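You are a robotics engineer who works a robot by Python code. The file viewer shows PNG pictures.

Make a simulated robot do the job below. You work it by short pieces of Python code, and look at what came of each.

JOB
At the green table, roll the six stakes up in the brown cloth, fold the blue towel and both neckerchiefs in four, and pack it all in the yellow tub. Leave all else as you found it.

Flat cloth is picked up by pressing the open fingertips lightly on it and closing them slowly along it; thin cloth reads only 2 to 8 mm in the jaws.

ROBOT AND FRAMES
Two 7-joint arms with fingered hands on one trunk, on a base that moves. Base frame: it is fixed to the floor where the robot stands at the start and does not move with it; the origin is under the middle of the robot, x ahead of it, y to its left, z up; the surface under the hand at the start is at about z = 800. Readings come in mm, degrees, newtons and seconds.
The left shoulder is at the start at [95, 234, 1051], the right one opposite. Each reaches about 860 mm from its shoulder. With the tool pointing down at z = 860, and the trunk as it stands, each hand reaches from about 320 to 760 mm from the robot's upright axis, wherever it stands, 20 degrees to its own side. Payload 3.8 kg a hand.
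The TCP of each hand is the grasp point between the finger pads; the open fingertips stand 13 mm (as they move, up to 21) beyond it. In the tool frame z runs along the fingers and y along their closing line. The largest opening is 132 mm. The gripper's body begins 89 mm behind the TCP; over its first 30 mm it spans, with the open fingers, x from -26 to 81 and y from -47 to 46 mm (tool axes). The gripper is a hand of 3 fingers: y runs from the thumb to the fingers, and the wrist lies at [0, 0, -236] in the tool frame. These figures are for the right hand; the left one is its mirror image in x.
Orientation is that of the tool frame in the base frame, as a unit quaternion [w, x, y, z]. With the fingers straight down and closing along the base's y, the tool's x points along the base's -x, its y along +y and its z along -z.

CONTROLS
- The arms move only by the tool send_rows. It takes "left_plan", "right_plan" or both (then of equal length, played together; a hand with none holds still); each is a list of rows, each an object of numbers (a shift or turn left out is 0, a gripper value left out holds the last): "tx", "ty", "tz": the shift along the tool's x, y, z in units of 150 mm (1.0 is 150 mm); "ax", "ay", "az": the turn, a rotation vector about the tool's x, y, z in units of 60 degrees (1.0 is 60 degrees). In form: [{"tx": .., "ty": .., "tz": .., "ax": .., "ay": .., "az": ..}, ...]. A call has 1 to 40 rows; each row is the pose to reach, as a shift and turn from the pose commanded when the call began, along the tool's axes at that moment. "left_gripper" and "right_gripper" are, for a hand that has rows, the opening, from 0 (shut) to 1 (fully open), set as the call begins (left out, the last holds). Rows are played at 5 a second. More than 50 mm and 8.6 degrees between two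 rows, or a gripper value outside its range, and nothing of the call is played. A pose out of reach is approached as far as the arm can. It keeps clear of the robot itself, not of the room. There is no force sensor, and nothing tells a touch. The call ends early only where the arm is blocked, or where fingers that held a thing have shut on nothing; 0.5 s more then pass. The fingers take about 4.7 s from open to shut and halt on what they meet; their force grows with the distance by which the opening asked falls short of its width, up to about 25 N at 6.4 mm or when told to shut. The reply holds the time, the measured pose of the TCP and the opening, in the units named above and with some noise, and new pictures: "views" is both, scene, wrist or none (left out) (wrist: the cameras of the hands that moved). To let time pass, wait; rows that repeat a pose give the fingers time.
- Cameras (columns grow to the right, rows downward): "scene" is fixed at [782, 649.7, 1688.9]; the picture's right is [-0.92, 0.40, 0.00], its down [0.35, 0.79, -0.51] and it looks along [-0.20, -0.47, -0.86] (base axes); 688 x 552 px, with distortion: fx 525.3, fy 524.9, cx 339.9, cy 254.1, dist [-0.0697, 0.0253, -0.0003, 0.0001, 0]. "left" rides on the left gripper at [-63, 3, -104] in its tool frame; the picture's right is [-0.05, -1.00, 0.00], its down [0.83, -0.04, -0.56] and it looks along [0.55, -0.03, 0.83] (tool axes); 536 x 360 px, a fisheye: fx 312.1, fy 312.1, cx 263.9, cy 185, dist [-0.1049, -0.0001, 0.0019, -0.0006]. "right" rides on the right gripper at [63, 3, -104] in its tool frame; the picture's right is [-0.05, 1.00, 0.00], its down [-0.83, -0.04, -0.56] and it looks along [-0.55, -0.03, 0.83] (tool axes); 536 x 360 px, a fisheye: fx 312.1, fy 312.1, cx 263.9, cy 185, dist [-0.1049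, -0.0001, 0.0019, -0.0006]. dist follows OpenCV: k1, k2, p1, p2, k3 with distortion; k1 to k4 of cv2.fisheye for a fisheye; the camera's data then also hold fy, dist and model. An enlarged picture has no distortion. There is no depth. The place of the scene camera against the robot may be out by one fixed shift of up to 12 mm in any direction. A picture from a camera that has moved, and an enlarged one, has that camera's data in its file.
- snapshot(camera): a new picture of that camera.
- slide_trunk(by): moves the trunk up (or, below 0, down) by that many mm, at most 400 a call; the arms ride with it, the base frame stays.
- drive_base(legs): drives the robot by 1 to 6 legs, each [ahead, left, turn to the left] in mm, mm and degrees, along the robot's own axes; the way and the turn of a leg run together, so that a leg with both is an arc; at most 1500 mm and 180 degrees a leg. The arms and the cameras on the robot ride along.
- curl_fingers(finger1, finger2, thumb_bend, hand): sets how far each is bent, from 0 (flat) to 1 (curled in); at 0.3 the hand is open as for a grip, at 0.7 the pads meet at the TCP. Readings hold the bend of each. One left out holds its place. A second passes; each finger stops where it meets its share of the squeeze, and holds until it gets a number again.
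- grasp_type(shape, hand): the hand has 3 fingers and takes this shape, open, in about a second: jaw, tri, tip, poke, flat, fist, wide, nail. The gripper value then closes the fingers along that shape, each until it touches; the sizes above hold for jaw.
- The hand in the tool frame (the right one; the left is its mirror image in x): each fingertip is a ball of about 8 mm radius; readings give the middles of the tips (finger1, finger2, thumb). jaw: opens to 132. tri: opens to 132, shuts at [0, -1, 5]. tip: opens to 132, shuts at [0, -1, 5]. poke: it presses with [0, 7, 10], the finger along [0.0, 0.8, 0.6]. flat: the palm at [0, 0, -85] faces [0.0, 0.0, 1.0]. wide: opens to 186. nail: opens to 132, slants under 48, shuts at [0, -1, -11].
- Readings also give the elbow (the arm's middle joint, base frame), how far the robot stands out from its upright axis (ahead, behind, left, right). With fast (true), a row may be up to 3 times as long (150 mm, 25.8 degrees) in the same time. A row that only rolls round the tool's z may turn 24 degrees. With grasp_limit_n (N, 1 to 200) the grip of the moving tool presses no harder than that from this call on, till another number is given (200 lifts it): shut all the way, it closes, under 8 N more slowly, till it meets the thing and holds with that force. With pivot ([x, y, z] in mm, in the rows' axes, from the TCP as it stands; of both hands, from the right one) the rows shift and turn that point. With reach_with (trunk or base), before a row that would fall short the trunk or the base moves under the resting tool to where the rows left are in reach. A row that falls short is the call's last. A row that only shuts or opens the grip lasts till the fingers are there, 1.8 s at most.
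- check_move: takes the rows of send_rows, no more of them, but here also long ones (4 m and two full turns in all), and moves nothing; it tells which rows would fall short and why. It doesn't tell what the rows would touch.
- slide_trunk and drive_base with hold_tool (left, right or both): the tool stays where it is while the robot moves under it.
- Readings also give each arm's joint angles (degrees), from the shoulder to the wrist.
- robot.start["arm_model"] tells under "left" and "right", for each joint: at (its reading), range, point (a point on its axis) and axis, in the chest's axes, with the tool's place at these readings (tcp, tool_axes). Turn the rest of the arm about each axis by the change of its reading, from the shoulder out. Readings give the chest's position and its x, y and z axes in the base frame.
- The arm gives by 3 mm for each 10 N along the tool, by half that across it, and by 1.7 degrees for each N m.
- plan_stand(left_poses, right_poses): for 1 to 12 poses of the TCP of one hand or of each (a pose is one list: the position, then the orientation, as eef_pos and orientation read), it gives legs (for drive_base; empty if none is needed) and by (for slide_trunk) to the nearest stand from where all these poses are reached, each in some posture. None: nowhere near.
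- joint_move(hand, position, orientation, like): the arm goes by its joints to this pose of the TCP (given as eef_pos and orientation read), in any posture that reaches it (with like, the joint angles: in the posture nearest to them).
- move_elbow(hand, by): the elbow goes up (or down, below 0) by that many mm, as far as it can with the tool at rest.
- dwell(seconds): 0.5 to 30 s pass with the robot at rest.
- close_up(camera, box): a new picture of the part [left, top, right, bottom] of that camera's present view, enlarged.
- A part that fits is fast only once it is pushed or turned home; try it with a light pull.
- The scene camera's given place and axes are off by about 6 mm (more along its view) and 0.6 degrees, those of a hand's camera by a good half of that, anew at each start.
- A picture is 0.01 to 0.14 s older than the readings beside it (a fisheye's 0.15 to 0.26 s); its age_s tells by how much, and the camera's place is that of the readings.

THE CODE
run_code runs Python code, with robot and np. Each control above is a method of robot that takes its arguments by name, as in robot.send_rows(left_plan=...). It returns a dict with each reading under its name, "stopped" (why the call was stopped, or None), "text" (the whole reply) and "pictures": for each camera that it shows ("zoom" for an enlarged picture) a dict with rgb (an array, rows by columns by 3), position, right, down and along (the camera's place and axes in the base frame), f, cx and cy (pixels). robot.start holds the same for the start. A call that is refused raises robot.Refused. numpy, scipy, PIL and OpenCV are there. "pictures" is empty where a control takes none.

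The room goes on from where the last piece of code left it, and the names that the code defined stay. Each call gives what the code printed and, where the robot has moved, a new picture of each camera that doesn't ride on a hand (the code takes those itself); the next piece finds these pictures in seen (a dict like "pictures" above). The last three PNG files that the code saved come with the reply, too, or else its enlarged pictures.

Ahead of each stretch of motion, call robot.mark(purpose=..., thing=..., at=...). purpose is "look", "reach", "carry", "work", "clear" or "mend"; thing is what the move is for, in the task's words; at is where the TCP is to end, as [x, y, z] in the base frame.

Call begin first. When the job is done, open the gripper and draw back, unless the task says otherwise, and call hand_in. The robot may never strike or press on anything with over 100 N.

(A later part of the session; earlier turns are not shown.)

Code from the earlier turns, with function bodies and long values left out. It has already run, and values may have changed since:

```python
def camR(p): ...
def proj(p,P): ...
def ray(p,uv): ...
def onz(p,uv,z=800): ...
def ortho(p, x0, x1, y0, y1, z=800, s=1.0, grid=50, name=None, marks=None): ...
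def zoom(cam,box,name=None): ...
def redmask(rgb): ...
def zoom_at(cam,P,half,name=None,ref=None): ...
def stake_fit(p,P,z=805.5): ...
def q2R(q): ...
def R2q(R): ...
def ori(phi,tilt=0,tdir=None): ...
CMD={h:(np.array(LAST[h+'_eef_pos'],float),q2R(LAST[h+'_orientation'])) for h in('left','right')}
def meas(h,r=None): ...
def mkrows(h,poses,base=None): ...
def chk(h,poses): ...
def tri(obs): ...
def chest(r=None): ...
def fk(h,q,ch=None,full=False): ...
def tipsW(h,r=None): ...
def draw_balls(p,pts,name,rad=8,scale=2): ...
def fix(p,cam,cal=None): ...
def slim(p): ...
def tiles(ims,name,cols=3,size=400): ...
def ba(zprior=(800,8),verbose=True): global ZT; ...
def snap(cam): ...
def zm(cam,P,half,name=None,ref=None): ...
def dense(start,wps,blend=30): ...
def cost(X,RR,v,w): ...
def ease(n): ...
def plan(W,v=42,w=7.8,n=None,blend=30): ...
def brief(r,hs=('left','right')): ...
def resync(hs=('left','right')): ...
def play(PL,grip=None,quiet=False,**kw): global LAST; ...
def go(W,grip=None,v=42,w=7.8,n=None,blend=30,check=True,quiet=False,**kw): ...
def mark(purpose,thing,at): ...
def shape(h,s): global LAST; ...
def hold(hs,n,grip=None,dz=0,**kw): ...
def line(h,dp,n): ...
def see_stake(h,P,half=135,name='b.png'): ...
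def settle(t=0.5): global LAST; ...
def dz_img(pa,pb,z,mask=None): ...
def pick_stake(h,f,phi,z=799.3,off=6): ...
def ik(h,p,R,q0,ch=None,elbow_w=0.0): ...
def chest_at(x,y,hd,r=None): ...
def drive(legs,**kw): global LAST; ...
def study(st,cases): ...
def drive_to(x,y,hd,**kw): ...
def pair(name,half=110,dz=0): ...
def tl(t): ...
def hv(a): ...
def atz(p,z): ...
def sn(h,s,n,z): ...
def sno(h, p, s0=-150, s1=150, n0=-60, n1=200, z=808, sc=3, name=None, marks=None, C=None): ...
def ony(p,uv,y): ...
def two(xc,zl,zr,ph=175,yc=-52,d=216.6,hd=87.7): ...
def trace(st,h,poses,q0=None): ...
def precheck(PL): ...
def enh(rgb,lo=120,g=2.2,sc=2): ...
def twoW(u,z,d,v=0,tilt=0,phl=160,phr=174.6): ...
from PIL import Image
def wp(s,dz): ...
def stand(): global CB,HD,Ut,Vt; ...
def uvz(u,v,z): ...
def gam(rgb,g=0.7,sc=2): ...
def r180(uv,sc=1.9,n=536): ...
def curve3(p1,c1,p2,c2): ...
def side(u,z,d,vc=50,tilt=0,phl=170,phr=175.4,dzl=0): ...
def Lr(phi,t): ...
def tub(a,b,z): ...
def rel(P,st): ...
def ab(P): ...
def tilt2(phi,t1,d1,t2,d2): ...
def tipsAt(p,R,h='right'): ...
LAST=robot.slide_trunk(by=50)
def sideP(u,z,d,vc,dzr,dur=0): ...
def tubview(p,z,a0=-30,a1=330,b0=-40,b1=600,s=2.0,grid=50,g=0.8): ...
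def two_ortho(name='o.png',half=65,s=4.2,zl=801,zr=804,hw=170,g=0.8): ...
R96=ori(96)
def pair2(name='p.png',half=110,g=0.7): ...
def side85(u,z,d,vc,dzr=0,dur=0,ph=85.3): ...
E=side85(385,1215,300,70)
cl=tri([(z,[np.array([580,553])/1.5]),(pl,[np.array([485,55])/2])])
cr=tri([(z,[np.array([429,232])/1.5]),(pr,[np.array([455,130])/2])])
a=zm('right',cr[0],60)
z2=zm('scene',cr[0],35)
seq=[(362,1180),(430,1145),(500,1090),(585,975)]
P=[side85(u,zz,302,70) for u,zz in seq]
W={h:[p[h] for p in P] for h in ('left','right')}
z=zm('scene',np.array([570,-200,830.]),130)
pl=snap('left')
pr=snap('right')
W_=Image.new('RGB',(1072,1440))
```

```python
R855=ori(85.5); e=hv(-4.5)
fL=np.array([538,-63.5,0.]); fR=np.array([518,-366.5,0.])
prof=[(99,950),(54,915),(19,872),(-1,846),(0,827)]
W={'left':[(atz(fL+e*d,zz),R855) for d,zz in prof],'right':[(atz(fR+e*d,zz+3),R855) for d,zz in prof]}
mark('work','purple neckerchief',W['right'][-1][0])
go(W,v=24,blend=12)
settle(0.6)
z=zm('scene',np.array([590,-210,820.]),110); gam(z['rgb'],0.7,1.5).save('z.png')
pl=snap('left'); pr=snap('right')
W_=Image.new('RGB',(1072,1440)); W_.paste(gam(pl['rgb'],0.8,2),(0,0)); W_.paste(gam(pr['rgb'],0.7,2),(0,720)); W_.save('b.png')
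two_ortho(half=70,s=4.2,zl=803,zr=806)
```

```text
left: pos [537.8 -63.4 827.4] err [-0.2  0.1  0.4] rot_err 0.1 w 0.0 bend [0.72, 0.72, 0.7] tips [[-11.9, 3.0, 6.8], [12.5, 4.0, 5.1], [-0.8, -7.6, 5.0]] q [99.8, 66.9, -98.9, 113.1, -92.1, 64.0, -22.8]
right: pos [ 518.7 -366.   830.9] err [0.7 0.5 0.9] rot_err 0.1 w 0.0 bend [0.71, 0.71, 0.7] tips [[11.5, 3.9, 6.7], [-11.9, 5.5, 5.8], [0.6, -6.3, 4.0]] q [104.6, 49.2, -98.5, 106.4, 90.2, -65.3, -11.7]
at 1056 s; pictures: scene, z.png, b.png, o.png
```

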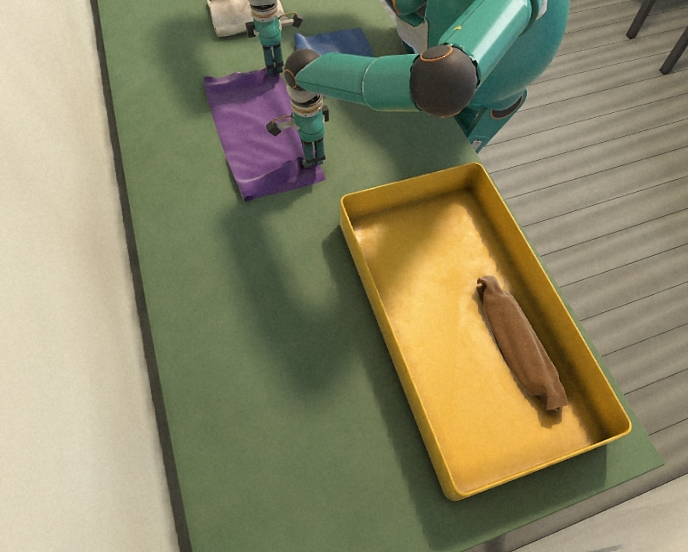

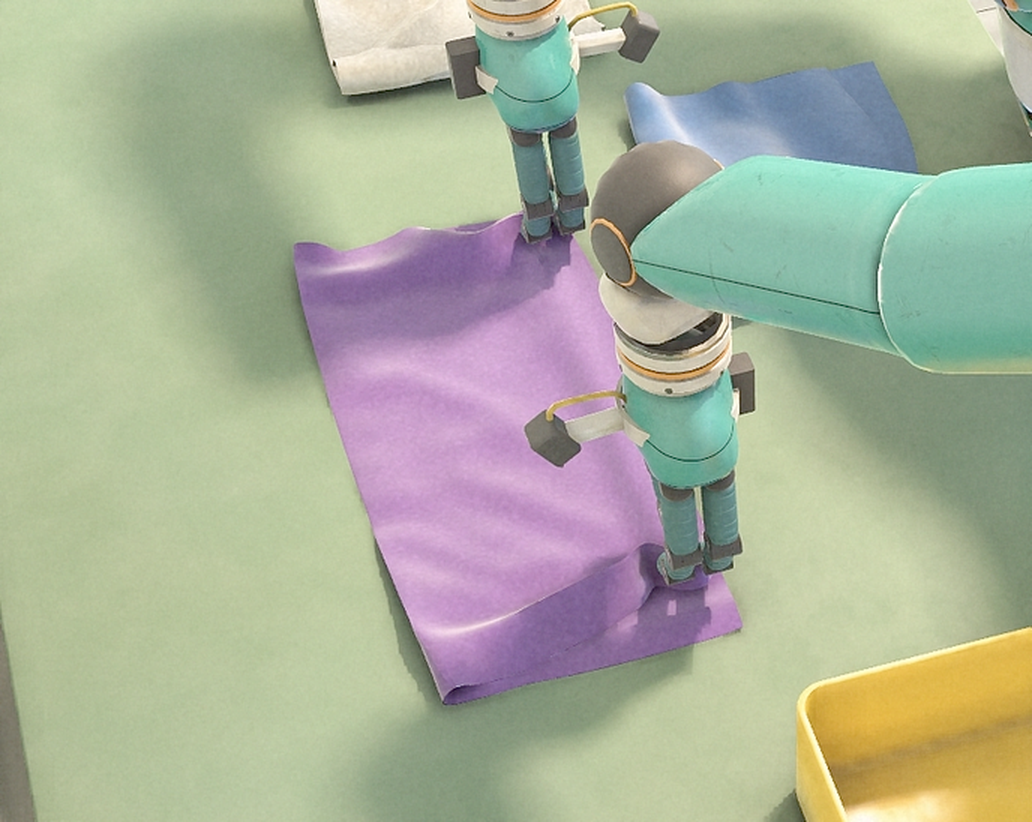

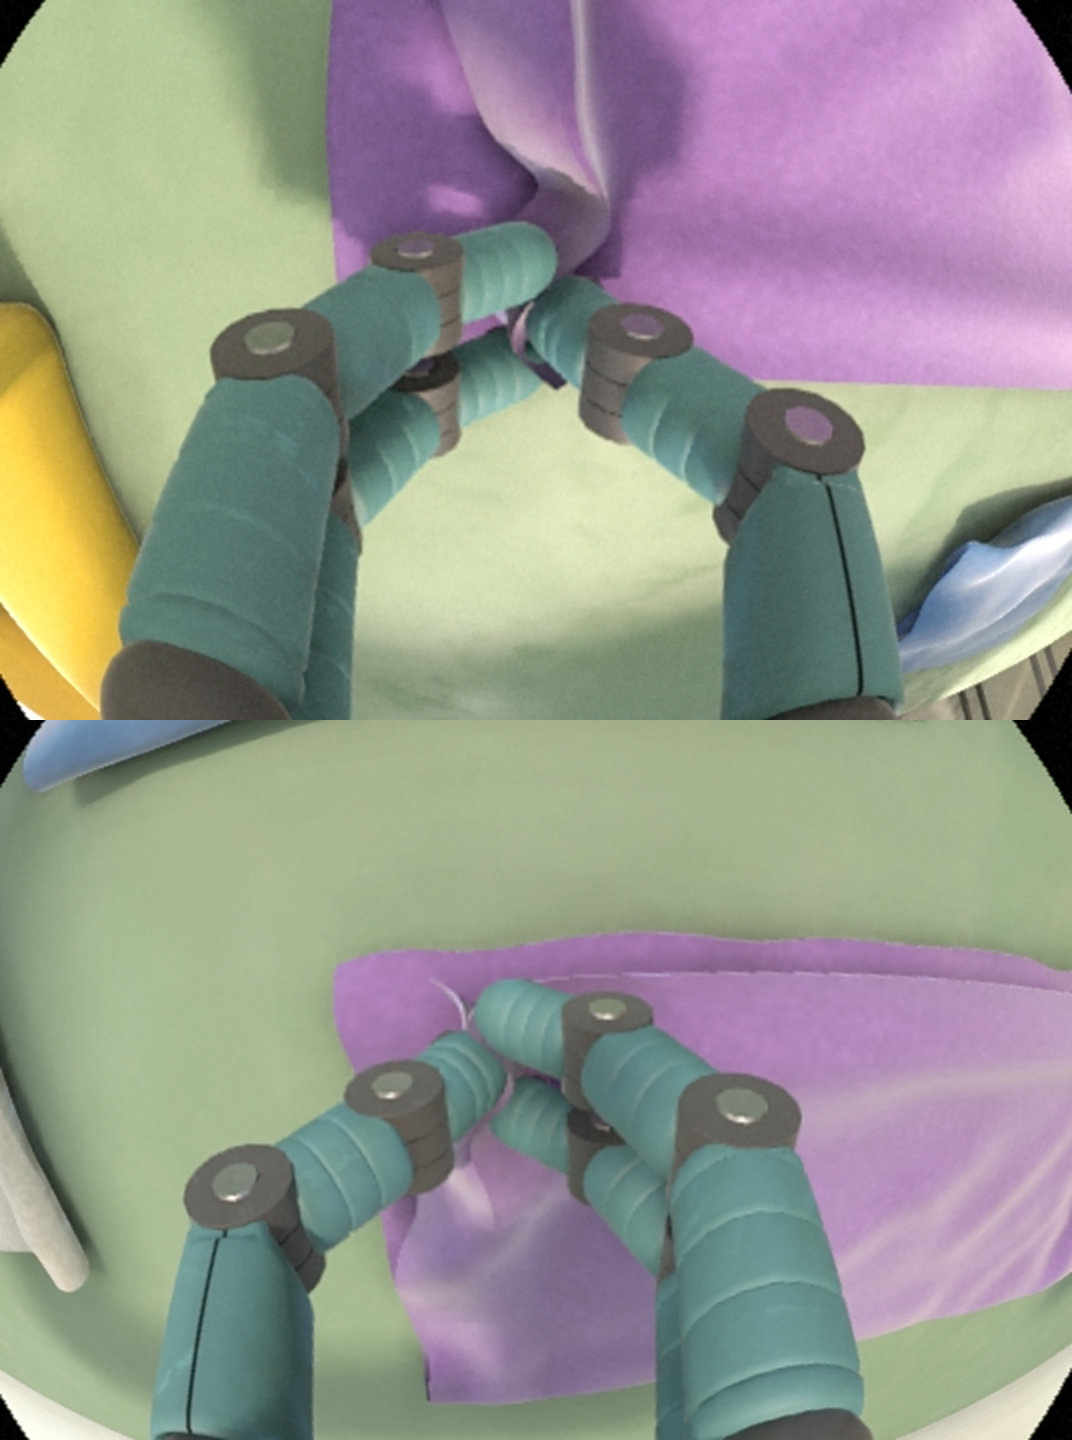

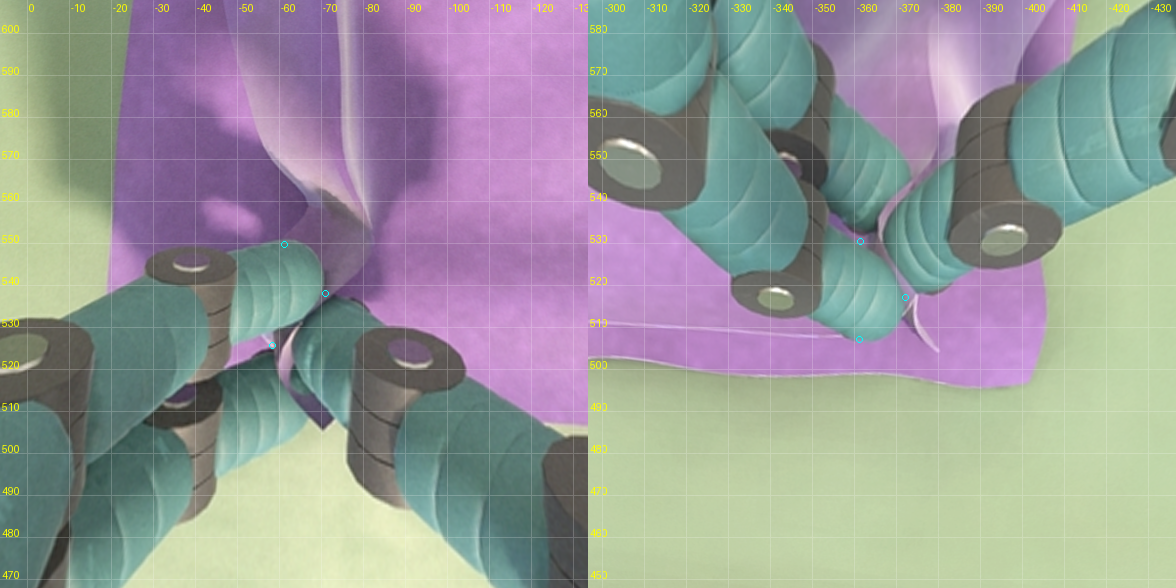

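```python
mark('clear','purple neckerchief',[515,-385,900])
pL=np.array([535,-63.3,821.]); pR=np.array([515.5,-366.3,824.])
rl=[(pL,R855)]*3+[(pL+hv(85.5)*2.6*(i+1),R855) for i in range(6)]
rr=[(pR,R855)]*3+[(pR-hv(85.5)*2.6*(i+1),R855) for i in range(6)]
play({'left':rl,'right':rr},{'left':36,'right':36},quiet=True)
W={'left':[(CMD['left'][0]+[0,2,30],R855),(np.array([590,-70,930.]),R855)],'right':[(CMD['right'][0]+[0,-2,30],R855),(np.array([525,-335,930.]),R855)]}
go(W,v=26,blend=12)
settle(0.6)
z=zm('scene',np.array([590,-210,820.]),110); gam(z['rgb'],0.7,1.5).save('z.png'); PSz=z
pl=snap('left'); pr=snap('right')
W_=Image.new('RGB',(1072,1440)); W_.paste(gam(pl['rgb'],0.8,2),(0,0)); W_.paste(gam(pr['rgb'],0.7,2),(0,720)); W_.save('b.png')
ortho(z,460,740,-440,20,803,2.8,20,'o.png')
```

```text
left: pos [589.5 -70.1 929.8] err [-0.5 -0.1 -0.2] rot_err 0.3 w 35.8 bend [0.59, 0.59, 0.59] tips [[-12.3, 25.7, 5.4], [11.8, 26.4, 5.6], [0.1, -27.7, 4.4]] q [109.0, 67.2, -92.9, 103.4, -79.0, 75.4, -33.0]
right: pos [ 525.4 -334.9  930.3] err [0.4 0.1 0.3] rot_err 0.3 w 36.4 bend [0.59, 0.59, 0.59] tips [[11.7, 26.6, 4.7], [-11.9, 26.0, 5.4], [0.3, -26.7, 4.0]] q [114.2, 49.2, -92.1, 105.4, 101.5, -74.1, -12.6]
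at 1060 s; pictures: scene, z.png, b.png, o.png
```

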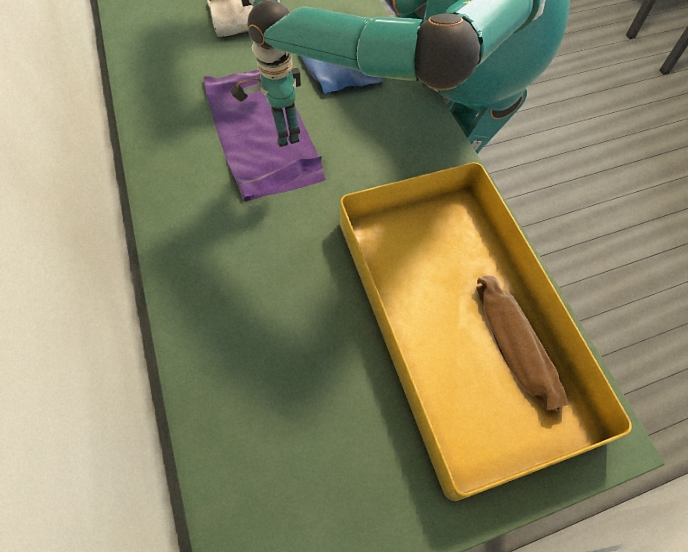

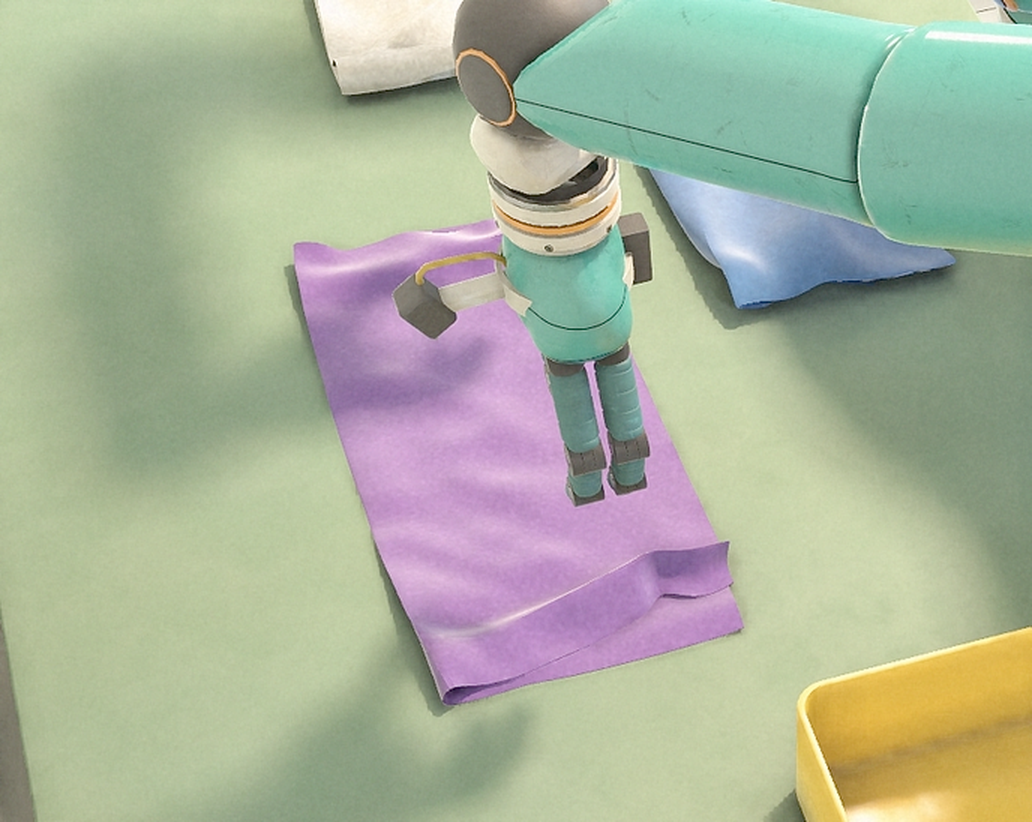

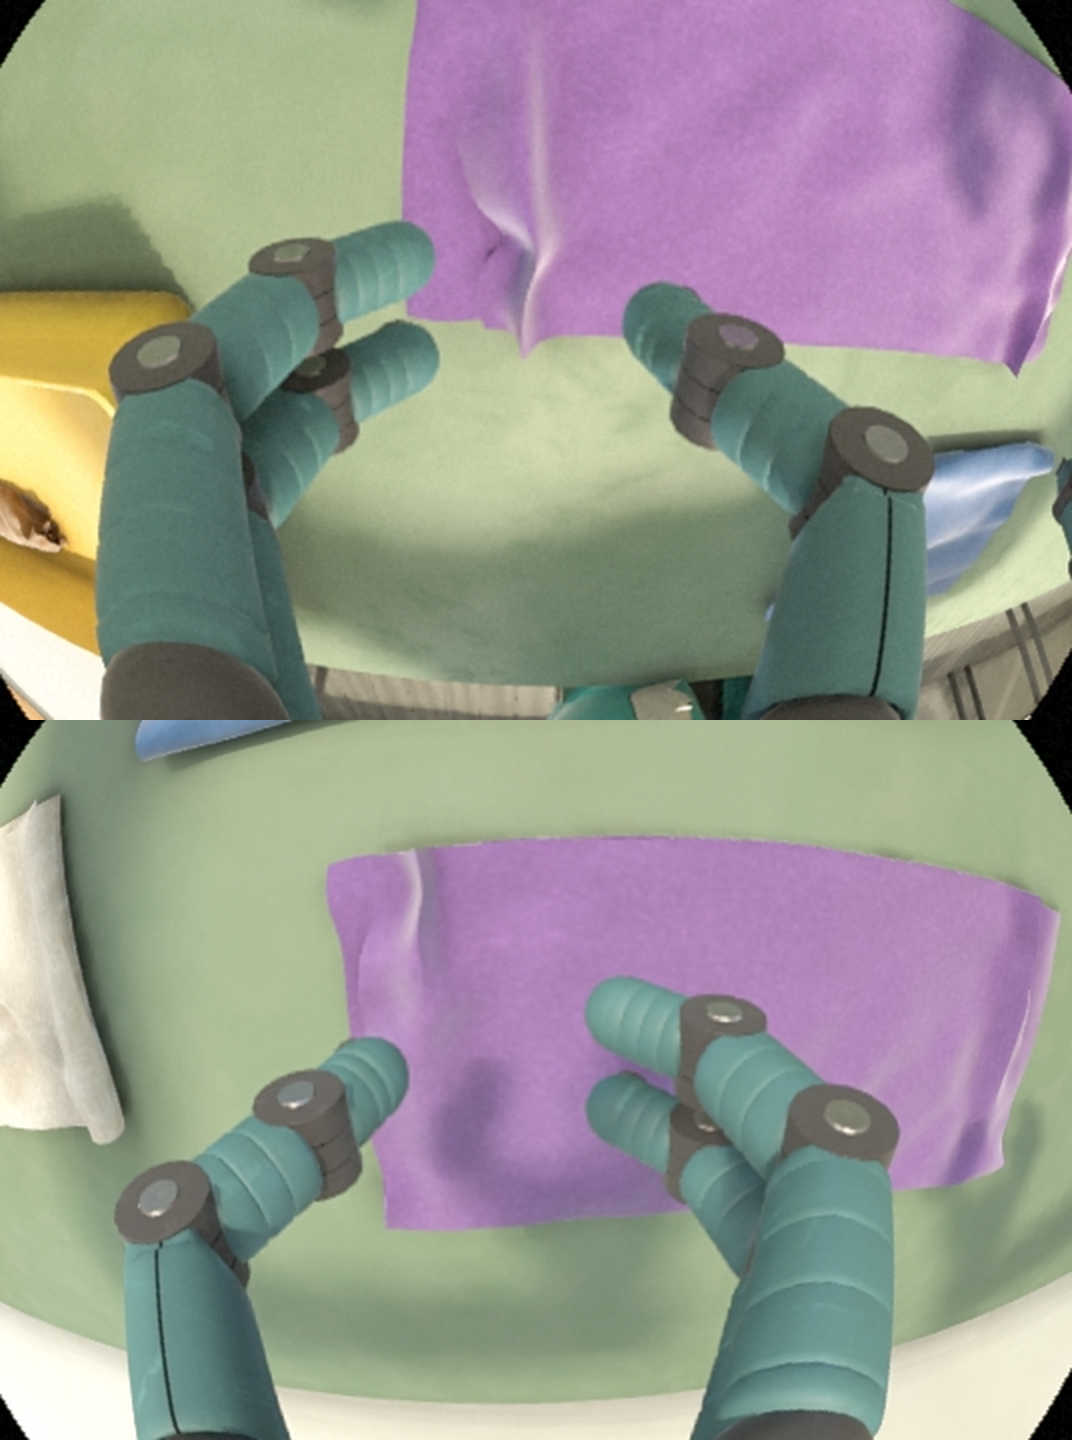

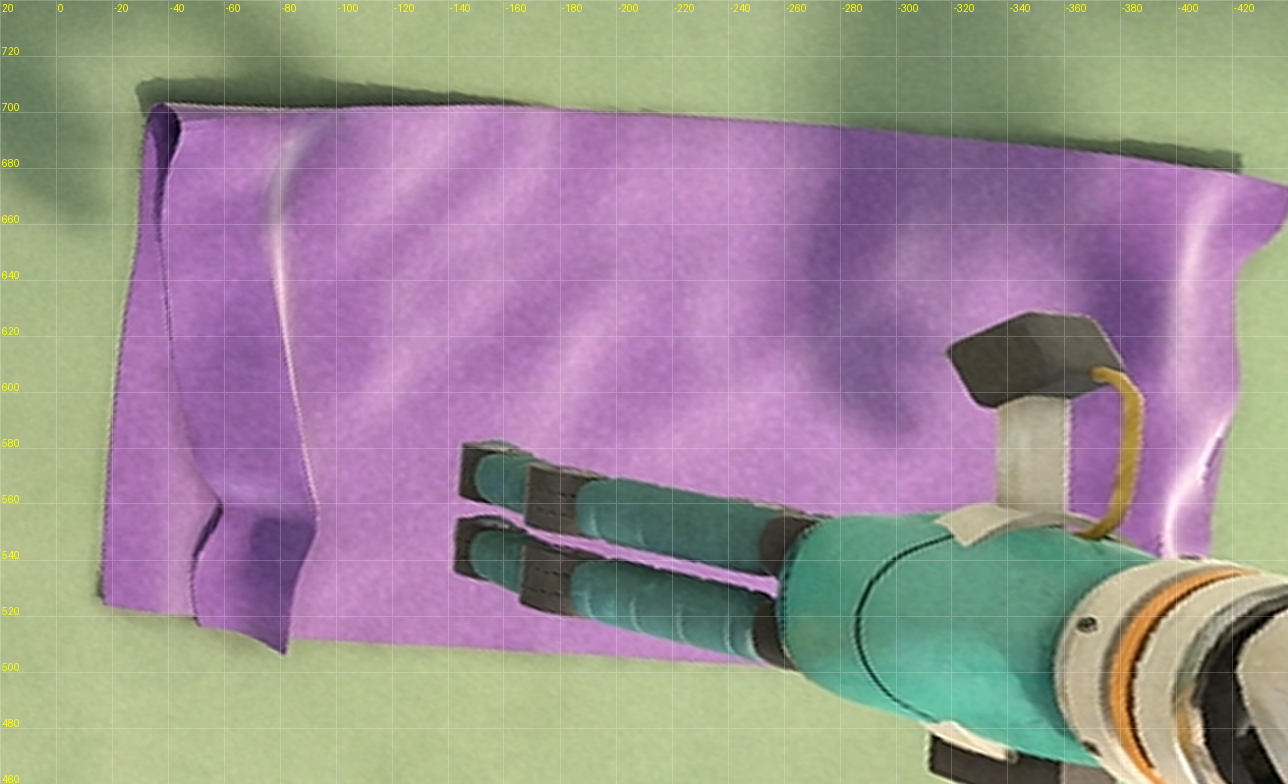

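```python
print('R near corners',onz(pr,[np.array([331,146])/2,np.array([1058,192])/2],805))
print('R end edge',onz(pr,[np.array([328,180])/2,np.array([347,260])/2,np.array([380,420])/2],805))
print('R far corner tri',tri([(pr,[np.array([386,508])/2]),(PSz,[np.array([295,243])/1.5])]))
print('L far corner tri',tri([(pr,[np.array([1002,445])/2]),(PSz,[np.array([442,698])/1.5])]))
print('L cam',onz(pl,[np.array([408,314])/2,np.array([403,190])/2,np.array([416,2])/2,np.array([600,338])/2,np.array([940,352])/2],802))
print('R cam near edge',onz(pr,[np.array([600,117])/2,np.array([760,121])/2,np.array([900,141])/2],805))
print('scene',onz(PSz,[np.array([742,630])/1.5,np.array([448,705])/1.5],801))
a=zm('right',np.array([520,-390,806.]),100); gam(a['rgb'],0.8,1.6).save('a.png')
b=zm('left',np.array([510,-385,806.]),50); gam(b['rgb'],0.8,1.6).save('b.png')
ortho(pr,470,720,-440,0,806,2.8,20,'o.png')
```

```text
R near corners [[ 497.  -402.1  805. ]
 [ 527.6  -19.9  805. ]]
R end edge [[ 510.8 -406.4  805. ]
 [ 546.6 -406.6  805. ]
 [ 629.4 -413.3  805. ]]
R far corner tri (array([ 673.6, -420.1,  820.7]), [0.11829600830765552, 0.11829600830794204])
L far corner tri (array([703.8, -30.2, 815.7]), [0.44426651047308574, 0.4442665104731627])
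L cam [[ 524.8  -17.6  802. ]
 [ 580.7  -21.4  802. ]
 [ 658.2  -31.1  802. ]
 [ 510.5  -99.9  802. ]
 [ 500.7 -295.8  802. ]]
R cam near edge [[ 502.2 -298.8  805. ]
 [ 506.1 -234.6  805. ]
 [ 511.9 -162.3  805. ]]
scene [[525.  -16.8 801. ]
 [700.6 -35.1 801. ]]
at 1060 s; pictures: a.png, b.png, o.png
```

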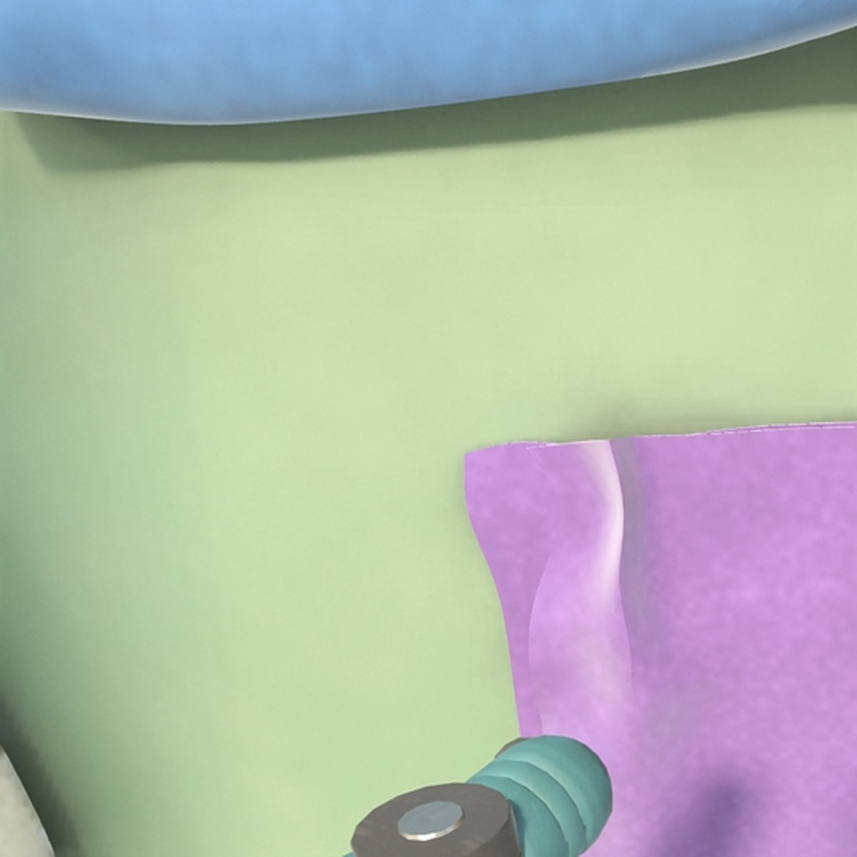

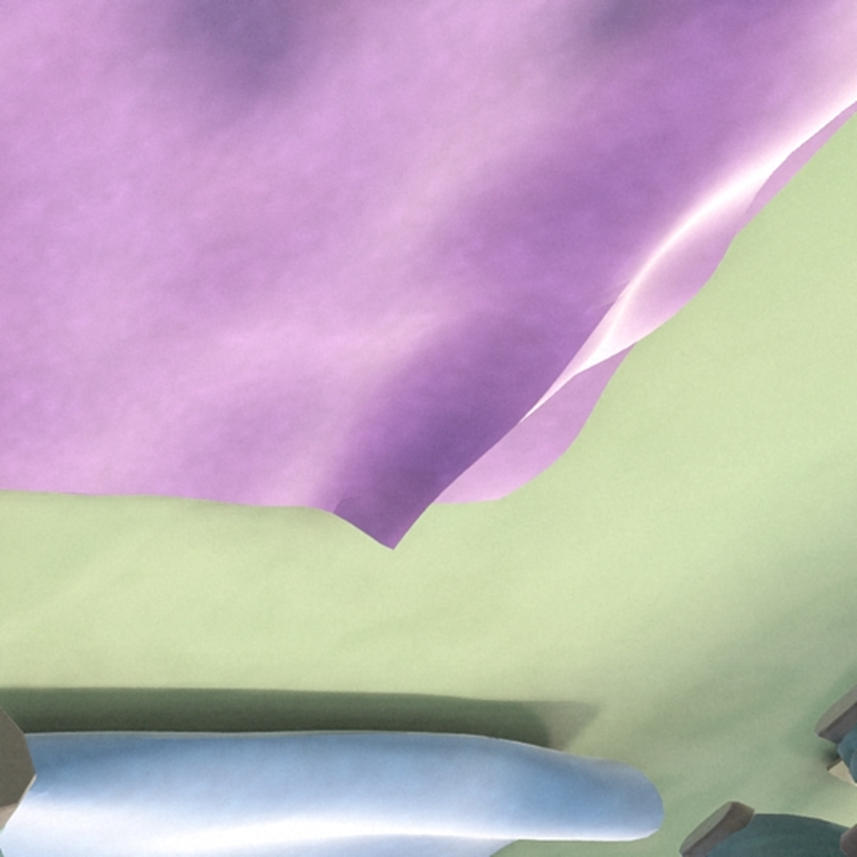

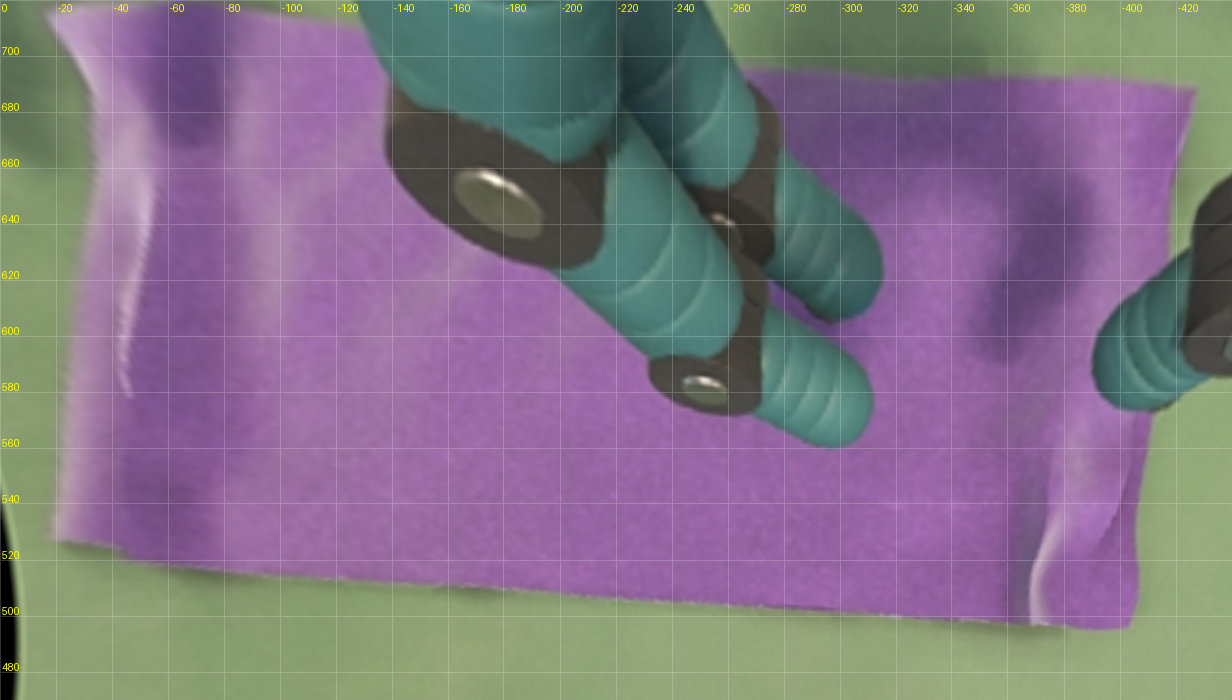

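```python
RL_=ori(85.5,1,175.5); RR_=ori(85.5,1,-4.5)
pL=np.array([654,-222.7,0.]); pR=np.array([537,-213.2,0.])
W={'left':[(np.array([648,-200,900.]),RL_),(atz(pL,860),RL_),(atz(pL,835),RL_)],'right':[(np.array([535,-235,900.]),RR_),(atz(pR,863),RR_),(atz(pR,838),RR_)]}
W2={h:W[h]+[(atz(W[h][-1][0],811.5 if h=='left' else 814.5),W[h][-1][1])] for h in W}
ok=precheck(plan(W2,30,7.8,None,15)); print(ok)
if ok:
    mark('reach','purple neckerchief',atz(pR,814.5))
    go(W,grip={'left':66,'right':66},v=30,blend=15,quiet=True)
    play({'left':[(atz(pL,z_),RL_) for z_ in (824,816,812,811.5)],'right':[(atz(pR,z_+3),RR_) for z_ in (824,816,812,811.5)]})
    print(tipsW('left').round(1),tipsW('right').round(1))
    hold(['left','right'],14,{'left':0,'right':0})
    settle(); pair2(half=130)
    z=zm('scene',np.array([590,-210,820.]),90); gam(z['rgb'],0.7,1.5).save('z.png')
```

```text
True
left: pos [ 653.8 -221.8  813.1] err [-0.2  0.9  1.6] rot_err 0.3 w 65.5 bend [0.5, 0.5, 0.5] tips [[-11.9, 40.9, 5.0], [12.2, 40.6, 5.4], [0.2, -42.0, 5.0]] q [102.0, 32.1, -94.6, 66.3, -80.8, 70.7, -36.0]
right: pos [ 537.  -213.   817.2] err [0.  0.2 2.7] rot_err 0.5 w 64.6 bend [0.51, 0.5, 0.5] tips [[12.1, 40.0, 4.8], [-12.2, 39.9, 4.6], [0.4, -42.3, 3.9]] q [107.9, 23.5, -96.8, 85.4, 93.9, -66.7, -6.5]
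[[ 668.8 -181.9  808.1]
 [ 644.7 -180.3  808.1]
 [ 650.2 -263.6  807.9]] [[ 528.2 -172.1  812.5]
 [ 552.4 -174.2  813.2]
 [ 533.3 -255.1  812.9]]
left: pos [ 654.  -222.5  814. ] err [0.  0.2 2.5] rot_err 0.2 w 0.0 bend [0.69, 0.69, 0.7] tips [[-11.4, 9.9, 5.9], [12.0, 8.8, 5.7], [-0.3, -7.0, 5.4]] q [102.0, 32.3, -94.4, 66.6, -80.7, 70.6, -36.0]
right: pos [ 537.5 -212.7  817.5] err [0.5 0.5 3. ] rot_err 0.2 w 0.0 bend [0.69, 0.7, 0.7] tips [[12.2, 8.6, 5.5], [-12.5, 9.8, 5.2], [0.1, -5.0, 4.5]] q [108.1, 23.3, -96.8, 85.2, 93.9, -66.9, -6.6]
at 1071 s; pictures: scene, p.png, z.png
```

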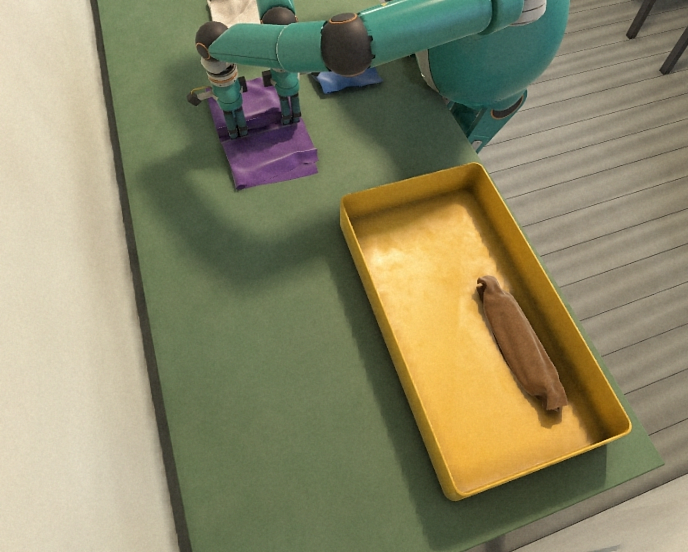

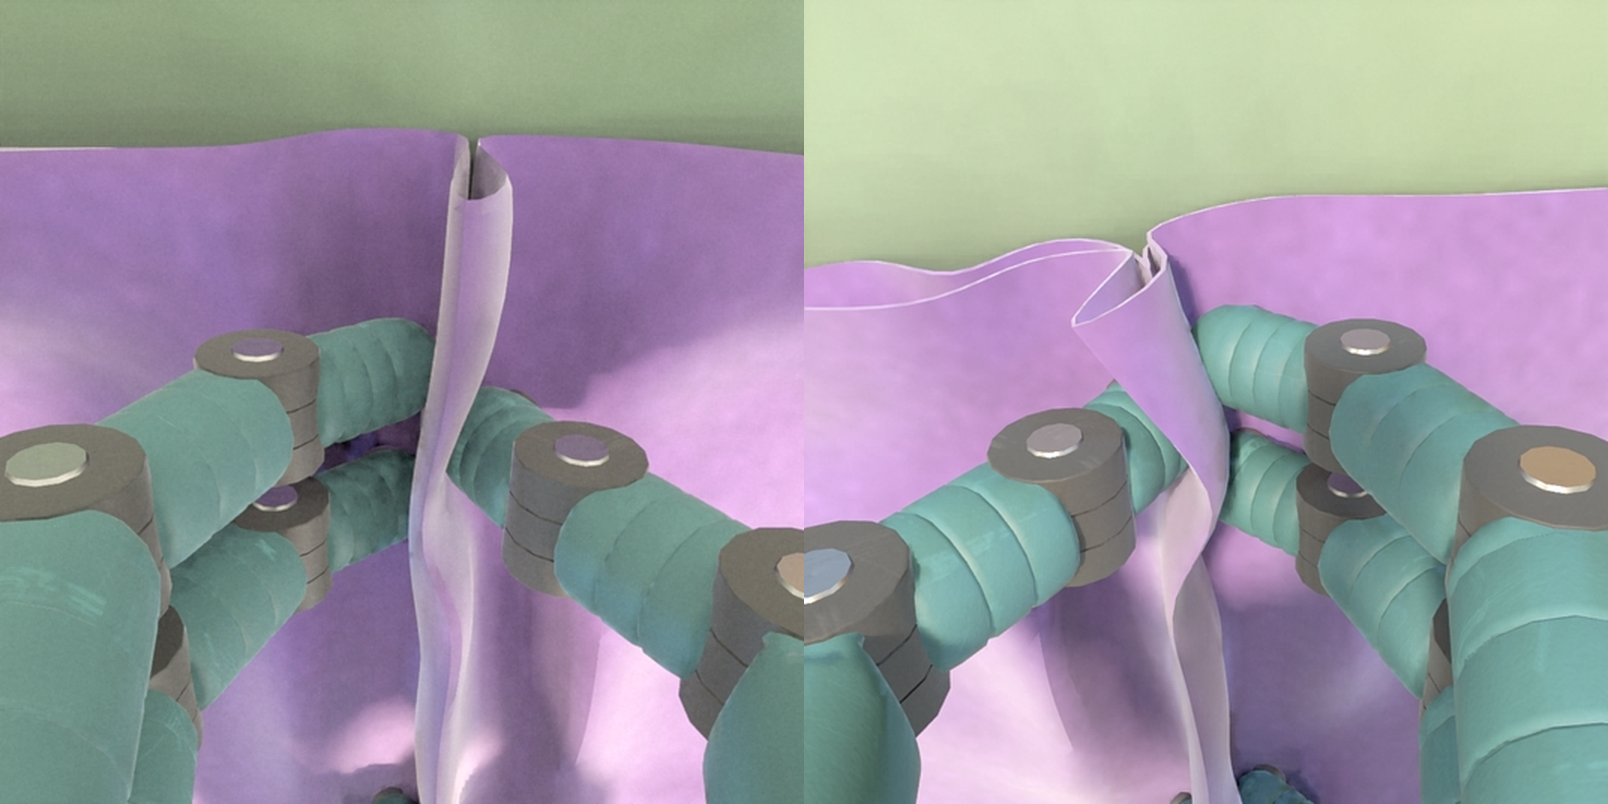

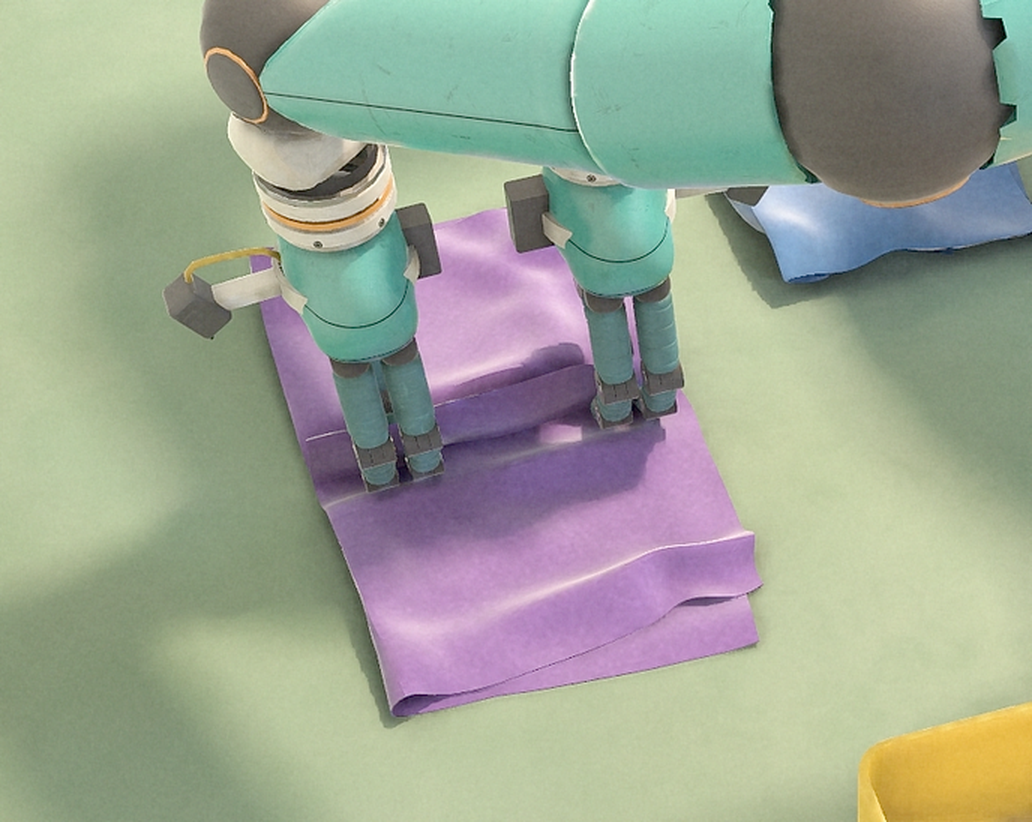

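```python
a=zm('right',np.array([512,-222,818.]),55); gam(a['rgb'],0.9,1.8).save('a.png'); PRa=a
b=zm('right',np.array([510,-290,808.]),150); gam(b['rgb'],0.9,1.8).save('b.png')
pr=snap('right'); ortho(pr,480,580,-400,-30,806,3.4,10,'o.png',marks=tipsW('right'))
```

```text
at 1071 s; pictures: a.png, b.png, o.png
```

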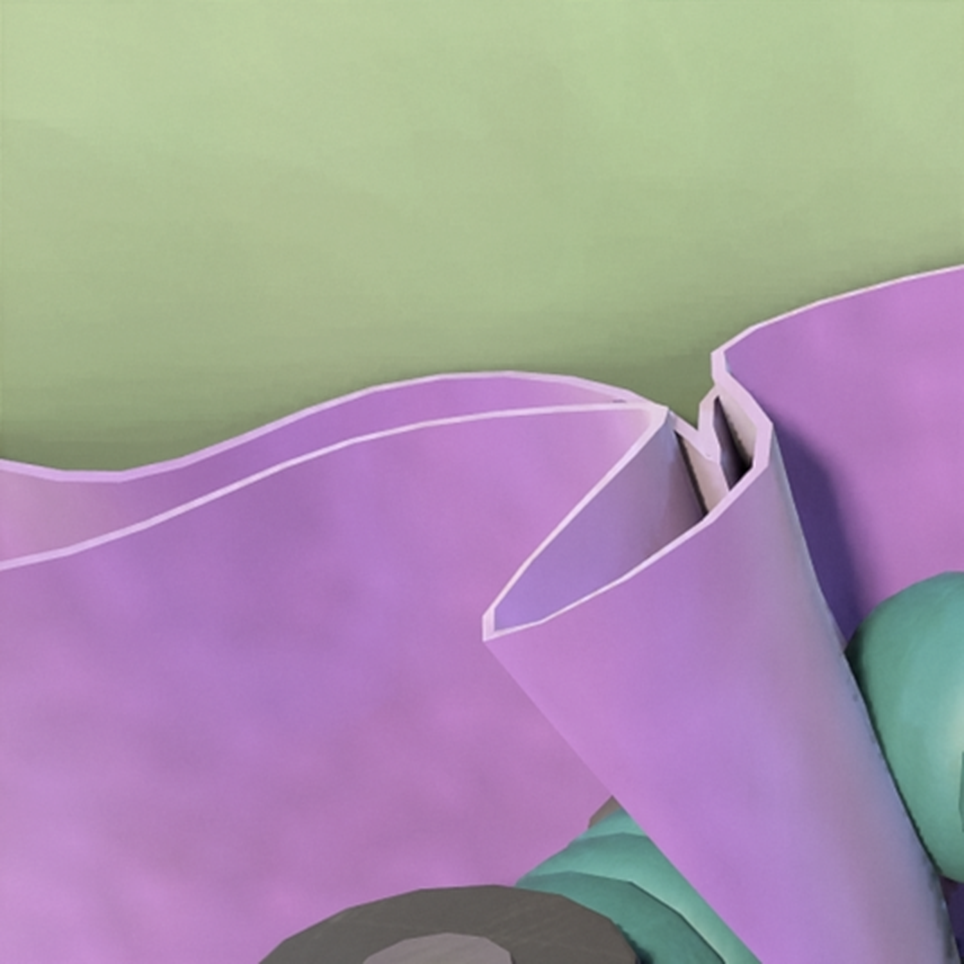

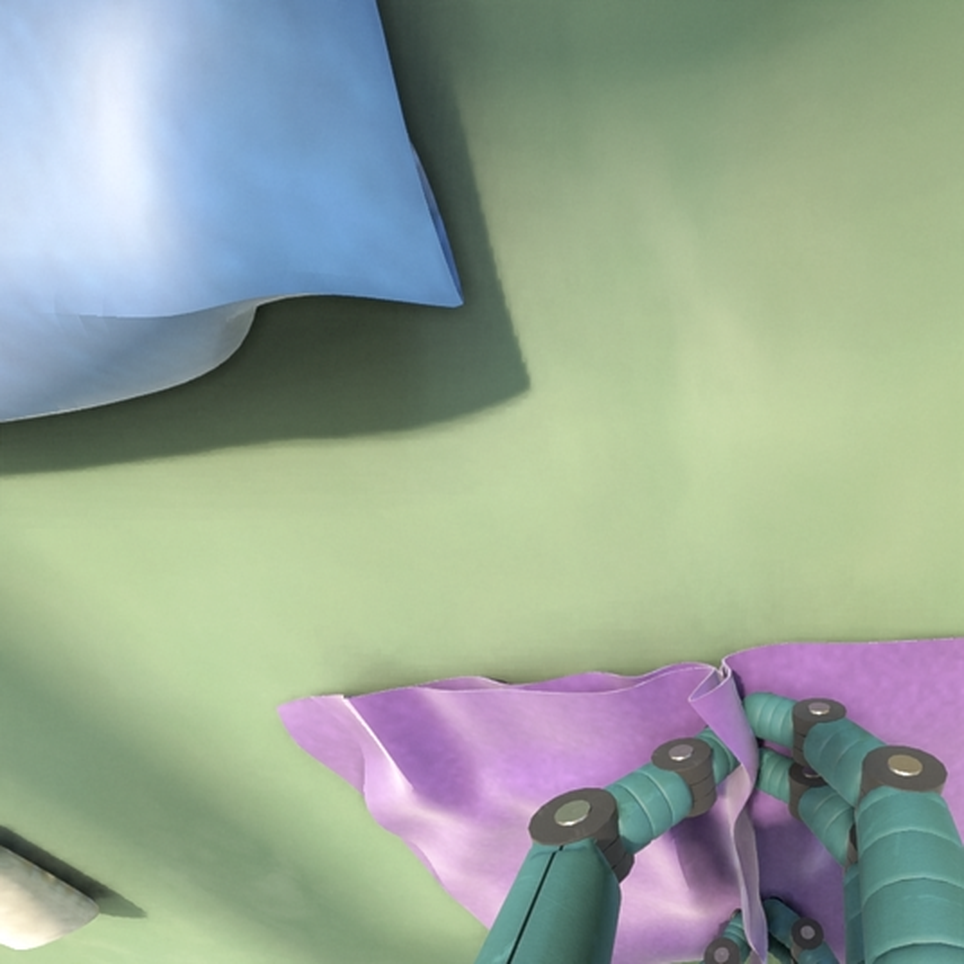

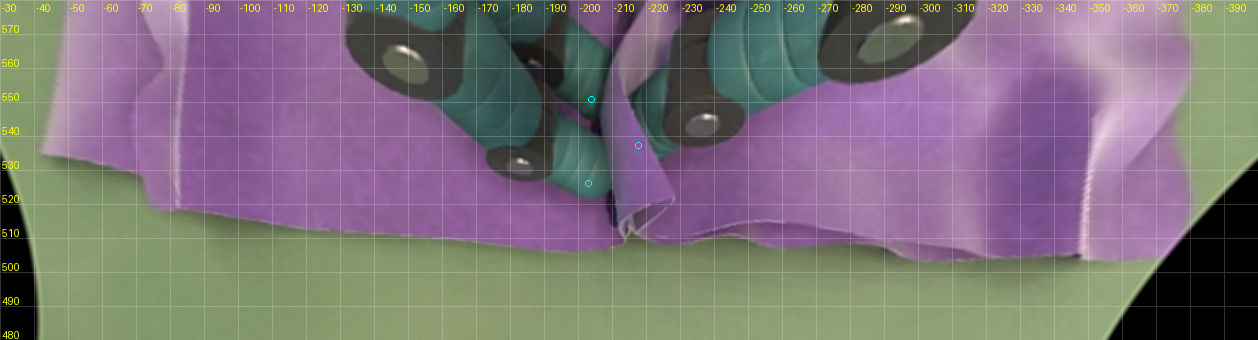

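```python
def onplane(p,uv,P0,nrm):
    d=ray(p,uv); t=((np.array(P0)-p['position'])@nrm)/(d@nrm); return p['position']+d*t[:,None]
top=np.array([(0,567),(200,495),(400,428),(560,408),(660,408),(560,520),(488,625),(600,585),(700,520),(760,460),(765,425),(718,360),(760,328),(964,268)])/1.8
bot=np.array([(0,465),(110,475),(250,430),(400,383),(500,375),(620,395),(680,430),(705,458),(705,410),(718,390),(718,360),(760,328),(964,268)])/1.8
for nm,uv in (('top',top),('bot',bot)):
    X=onplane(PRa,uv,[507.5,-213,0],hv(-4.5)); print(nm,np.round(X[:,1:]).astype(int).tolist(),np.linalg.norm(np.diff(X,axis=0),axis=1).sum())
c=zm('left',np.array([520,-225,820.]),55); gam(c['rgb'],0.8,1.6).save('c.png')
z=zm('scene',np.array([515,-225,815.]),20); gam(z['rgb'],0.7,1.3).save('z.png')
```

```text
top [[-240, 831], [-234, 825], [-227, 818], [-220, 817], [-215, 817], [-218, 829], [-220, 839], [-216, 836], [-212, 830], [-210, 824], [-210, 820], [-213, 812], [-211, 807], [-202, 800]] 100.08772022454178
bot [[-244, 820], [-238, 822], [-233, 818], [-228, 813], [-223, 812], [-217, 816], [-214, 820], [-213, 824], [-213, 818], [-213, 816], [-213, 812], [-211, 807], [-202, 800]] 69.5315197504005
at 1071 s; pictures: c.png, z.png
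```

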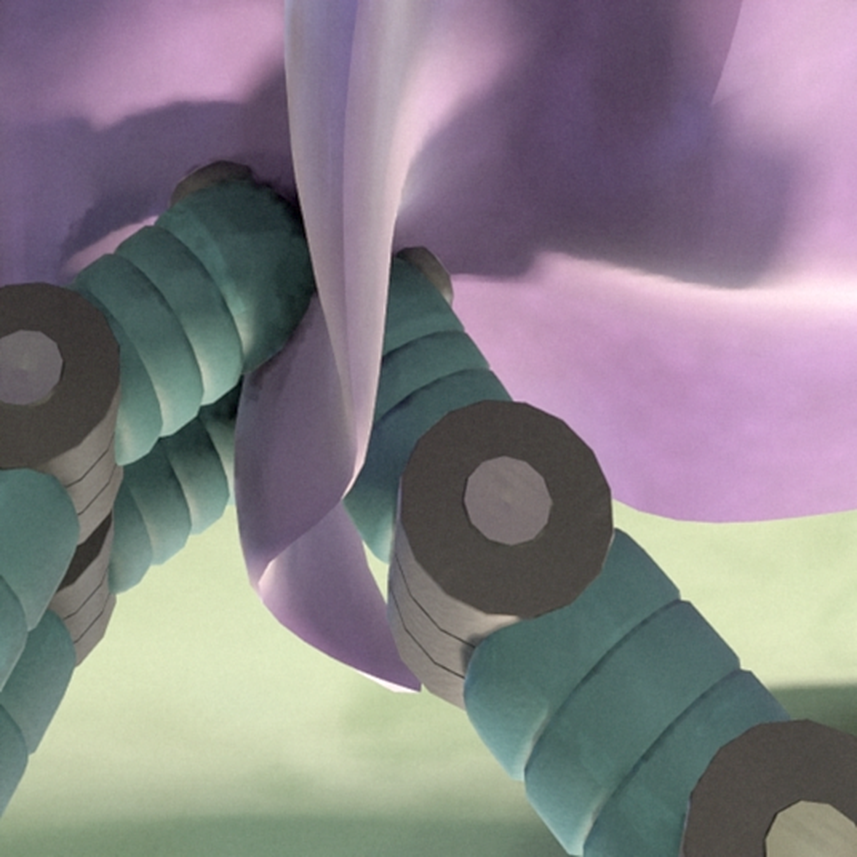

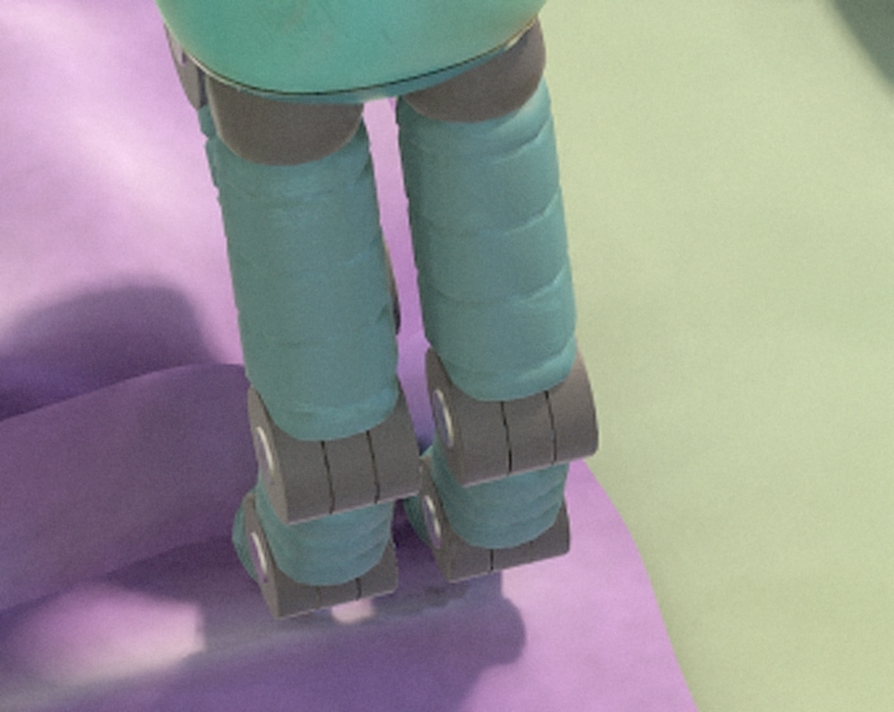

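```python
mark('mend','purple neckerchief',atz(pR,814.5))
n=14
play({'right':[(atz(pR,814.5),RR_)]*n,'left':[(atz(pL+[-0.4*i,0,0],811.5+2*(i+1)),RL_) for i in range(n)]},{'right':68})
settle()
a=zm('right',np.array([520,-225,812.]),150); gam(a['rgb'],0.9,1.8).save('a.png'); PRa=a
pr=snap('right'); ortho(pr,460,600,-420,-10,806,3.2,10,'o.png',marks=tipsW('right'))
z=zm('scene',np.array([590,-210,820.]),90); gam(z['rgb'],0.7,1.5).save('z.png')
```

```text
right: pos [ 537.8 -211.9  817.3] err [0.8 1.3 2.8] rot_err 0.8 w 70.4 bend [0.48, 0.49, 0.49] tips [[12.4, 45.0, 5.1], [-12.3, 43.2, 5.1], [-0.4, -42.8, 3.9]] q [107.9, 23.6, -96.7, 85.5, 93.9, -66.5, -6.5]
left: pos [ 648.2 -221.7  839.2] err [-0.6  1.  -0.3] rot_err 0.1 w 0.0 bend [0.69, 0.69, 0.7] tips [[-11.4, 9.9, 5.9], [12.0, 8.8, 5.7], [-0.3, -7.0, 5.4]] q [104.2, 34.5, -93.7, 70.3, -79.9, 72.4, -34.2]
at 1074 s; pictures: scene, a.png, o.png, z.png
```

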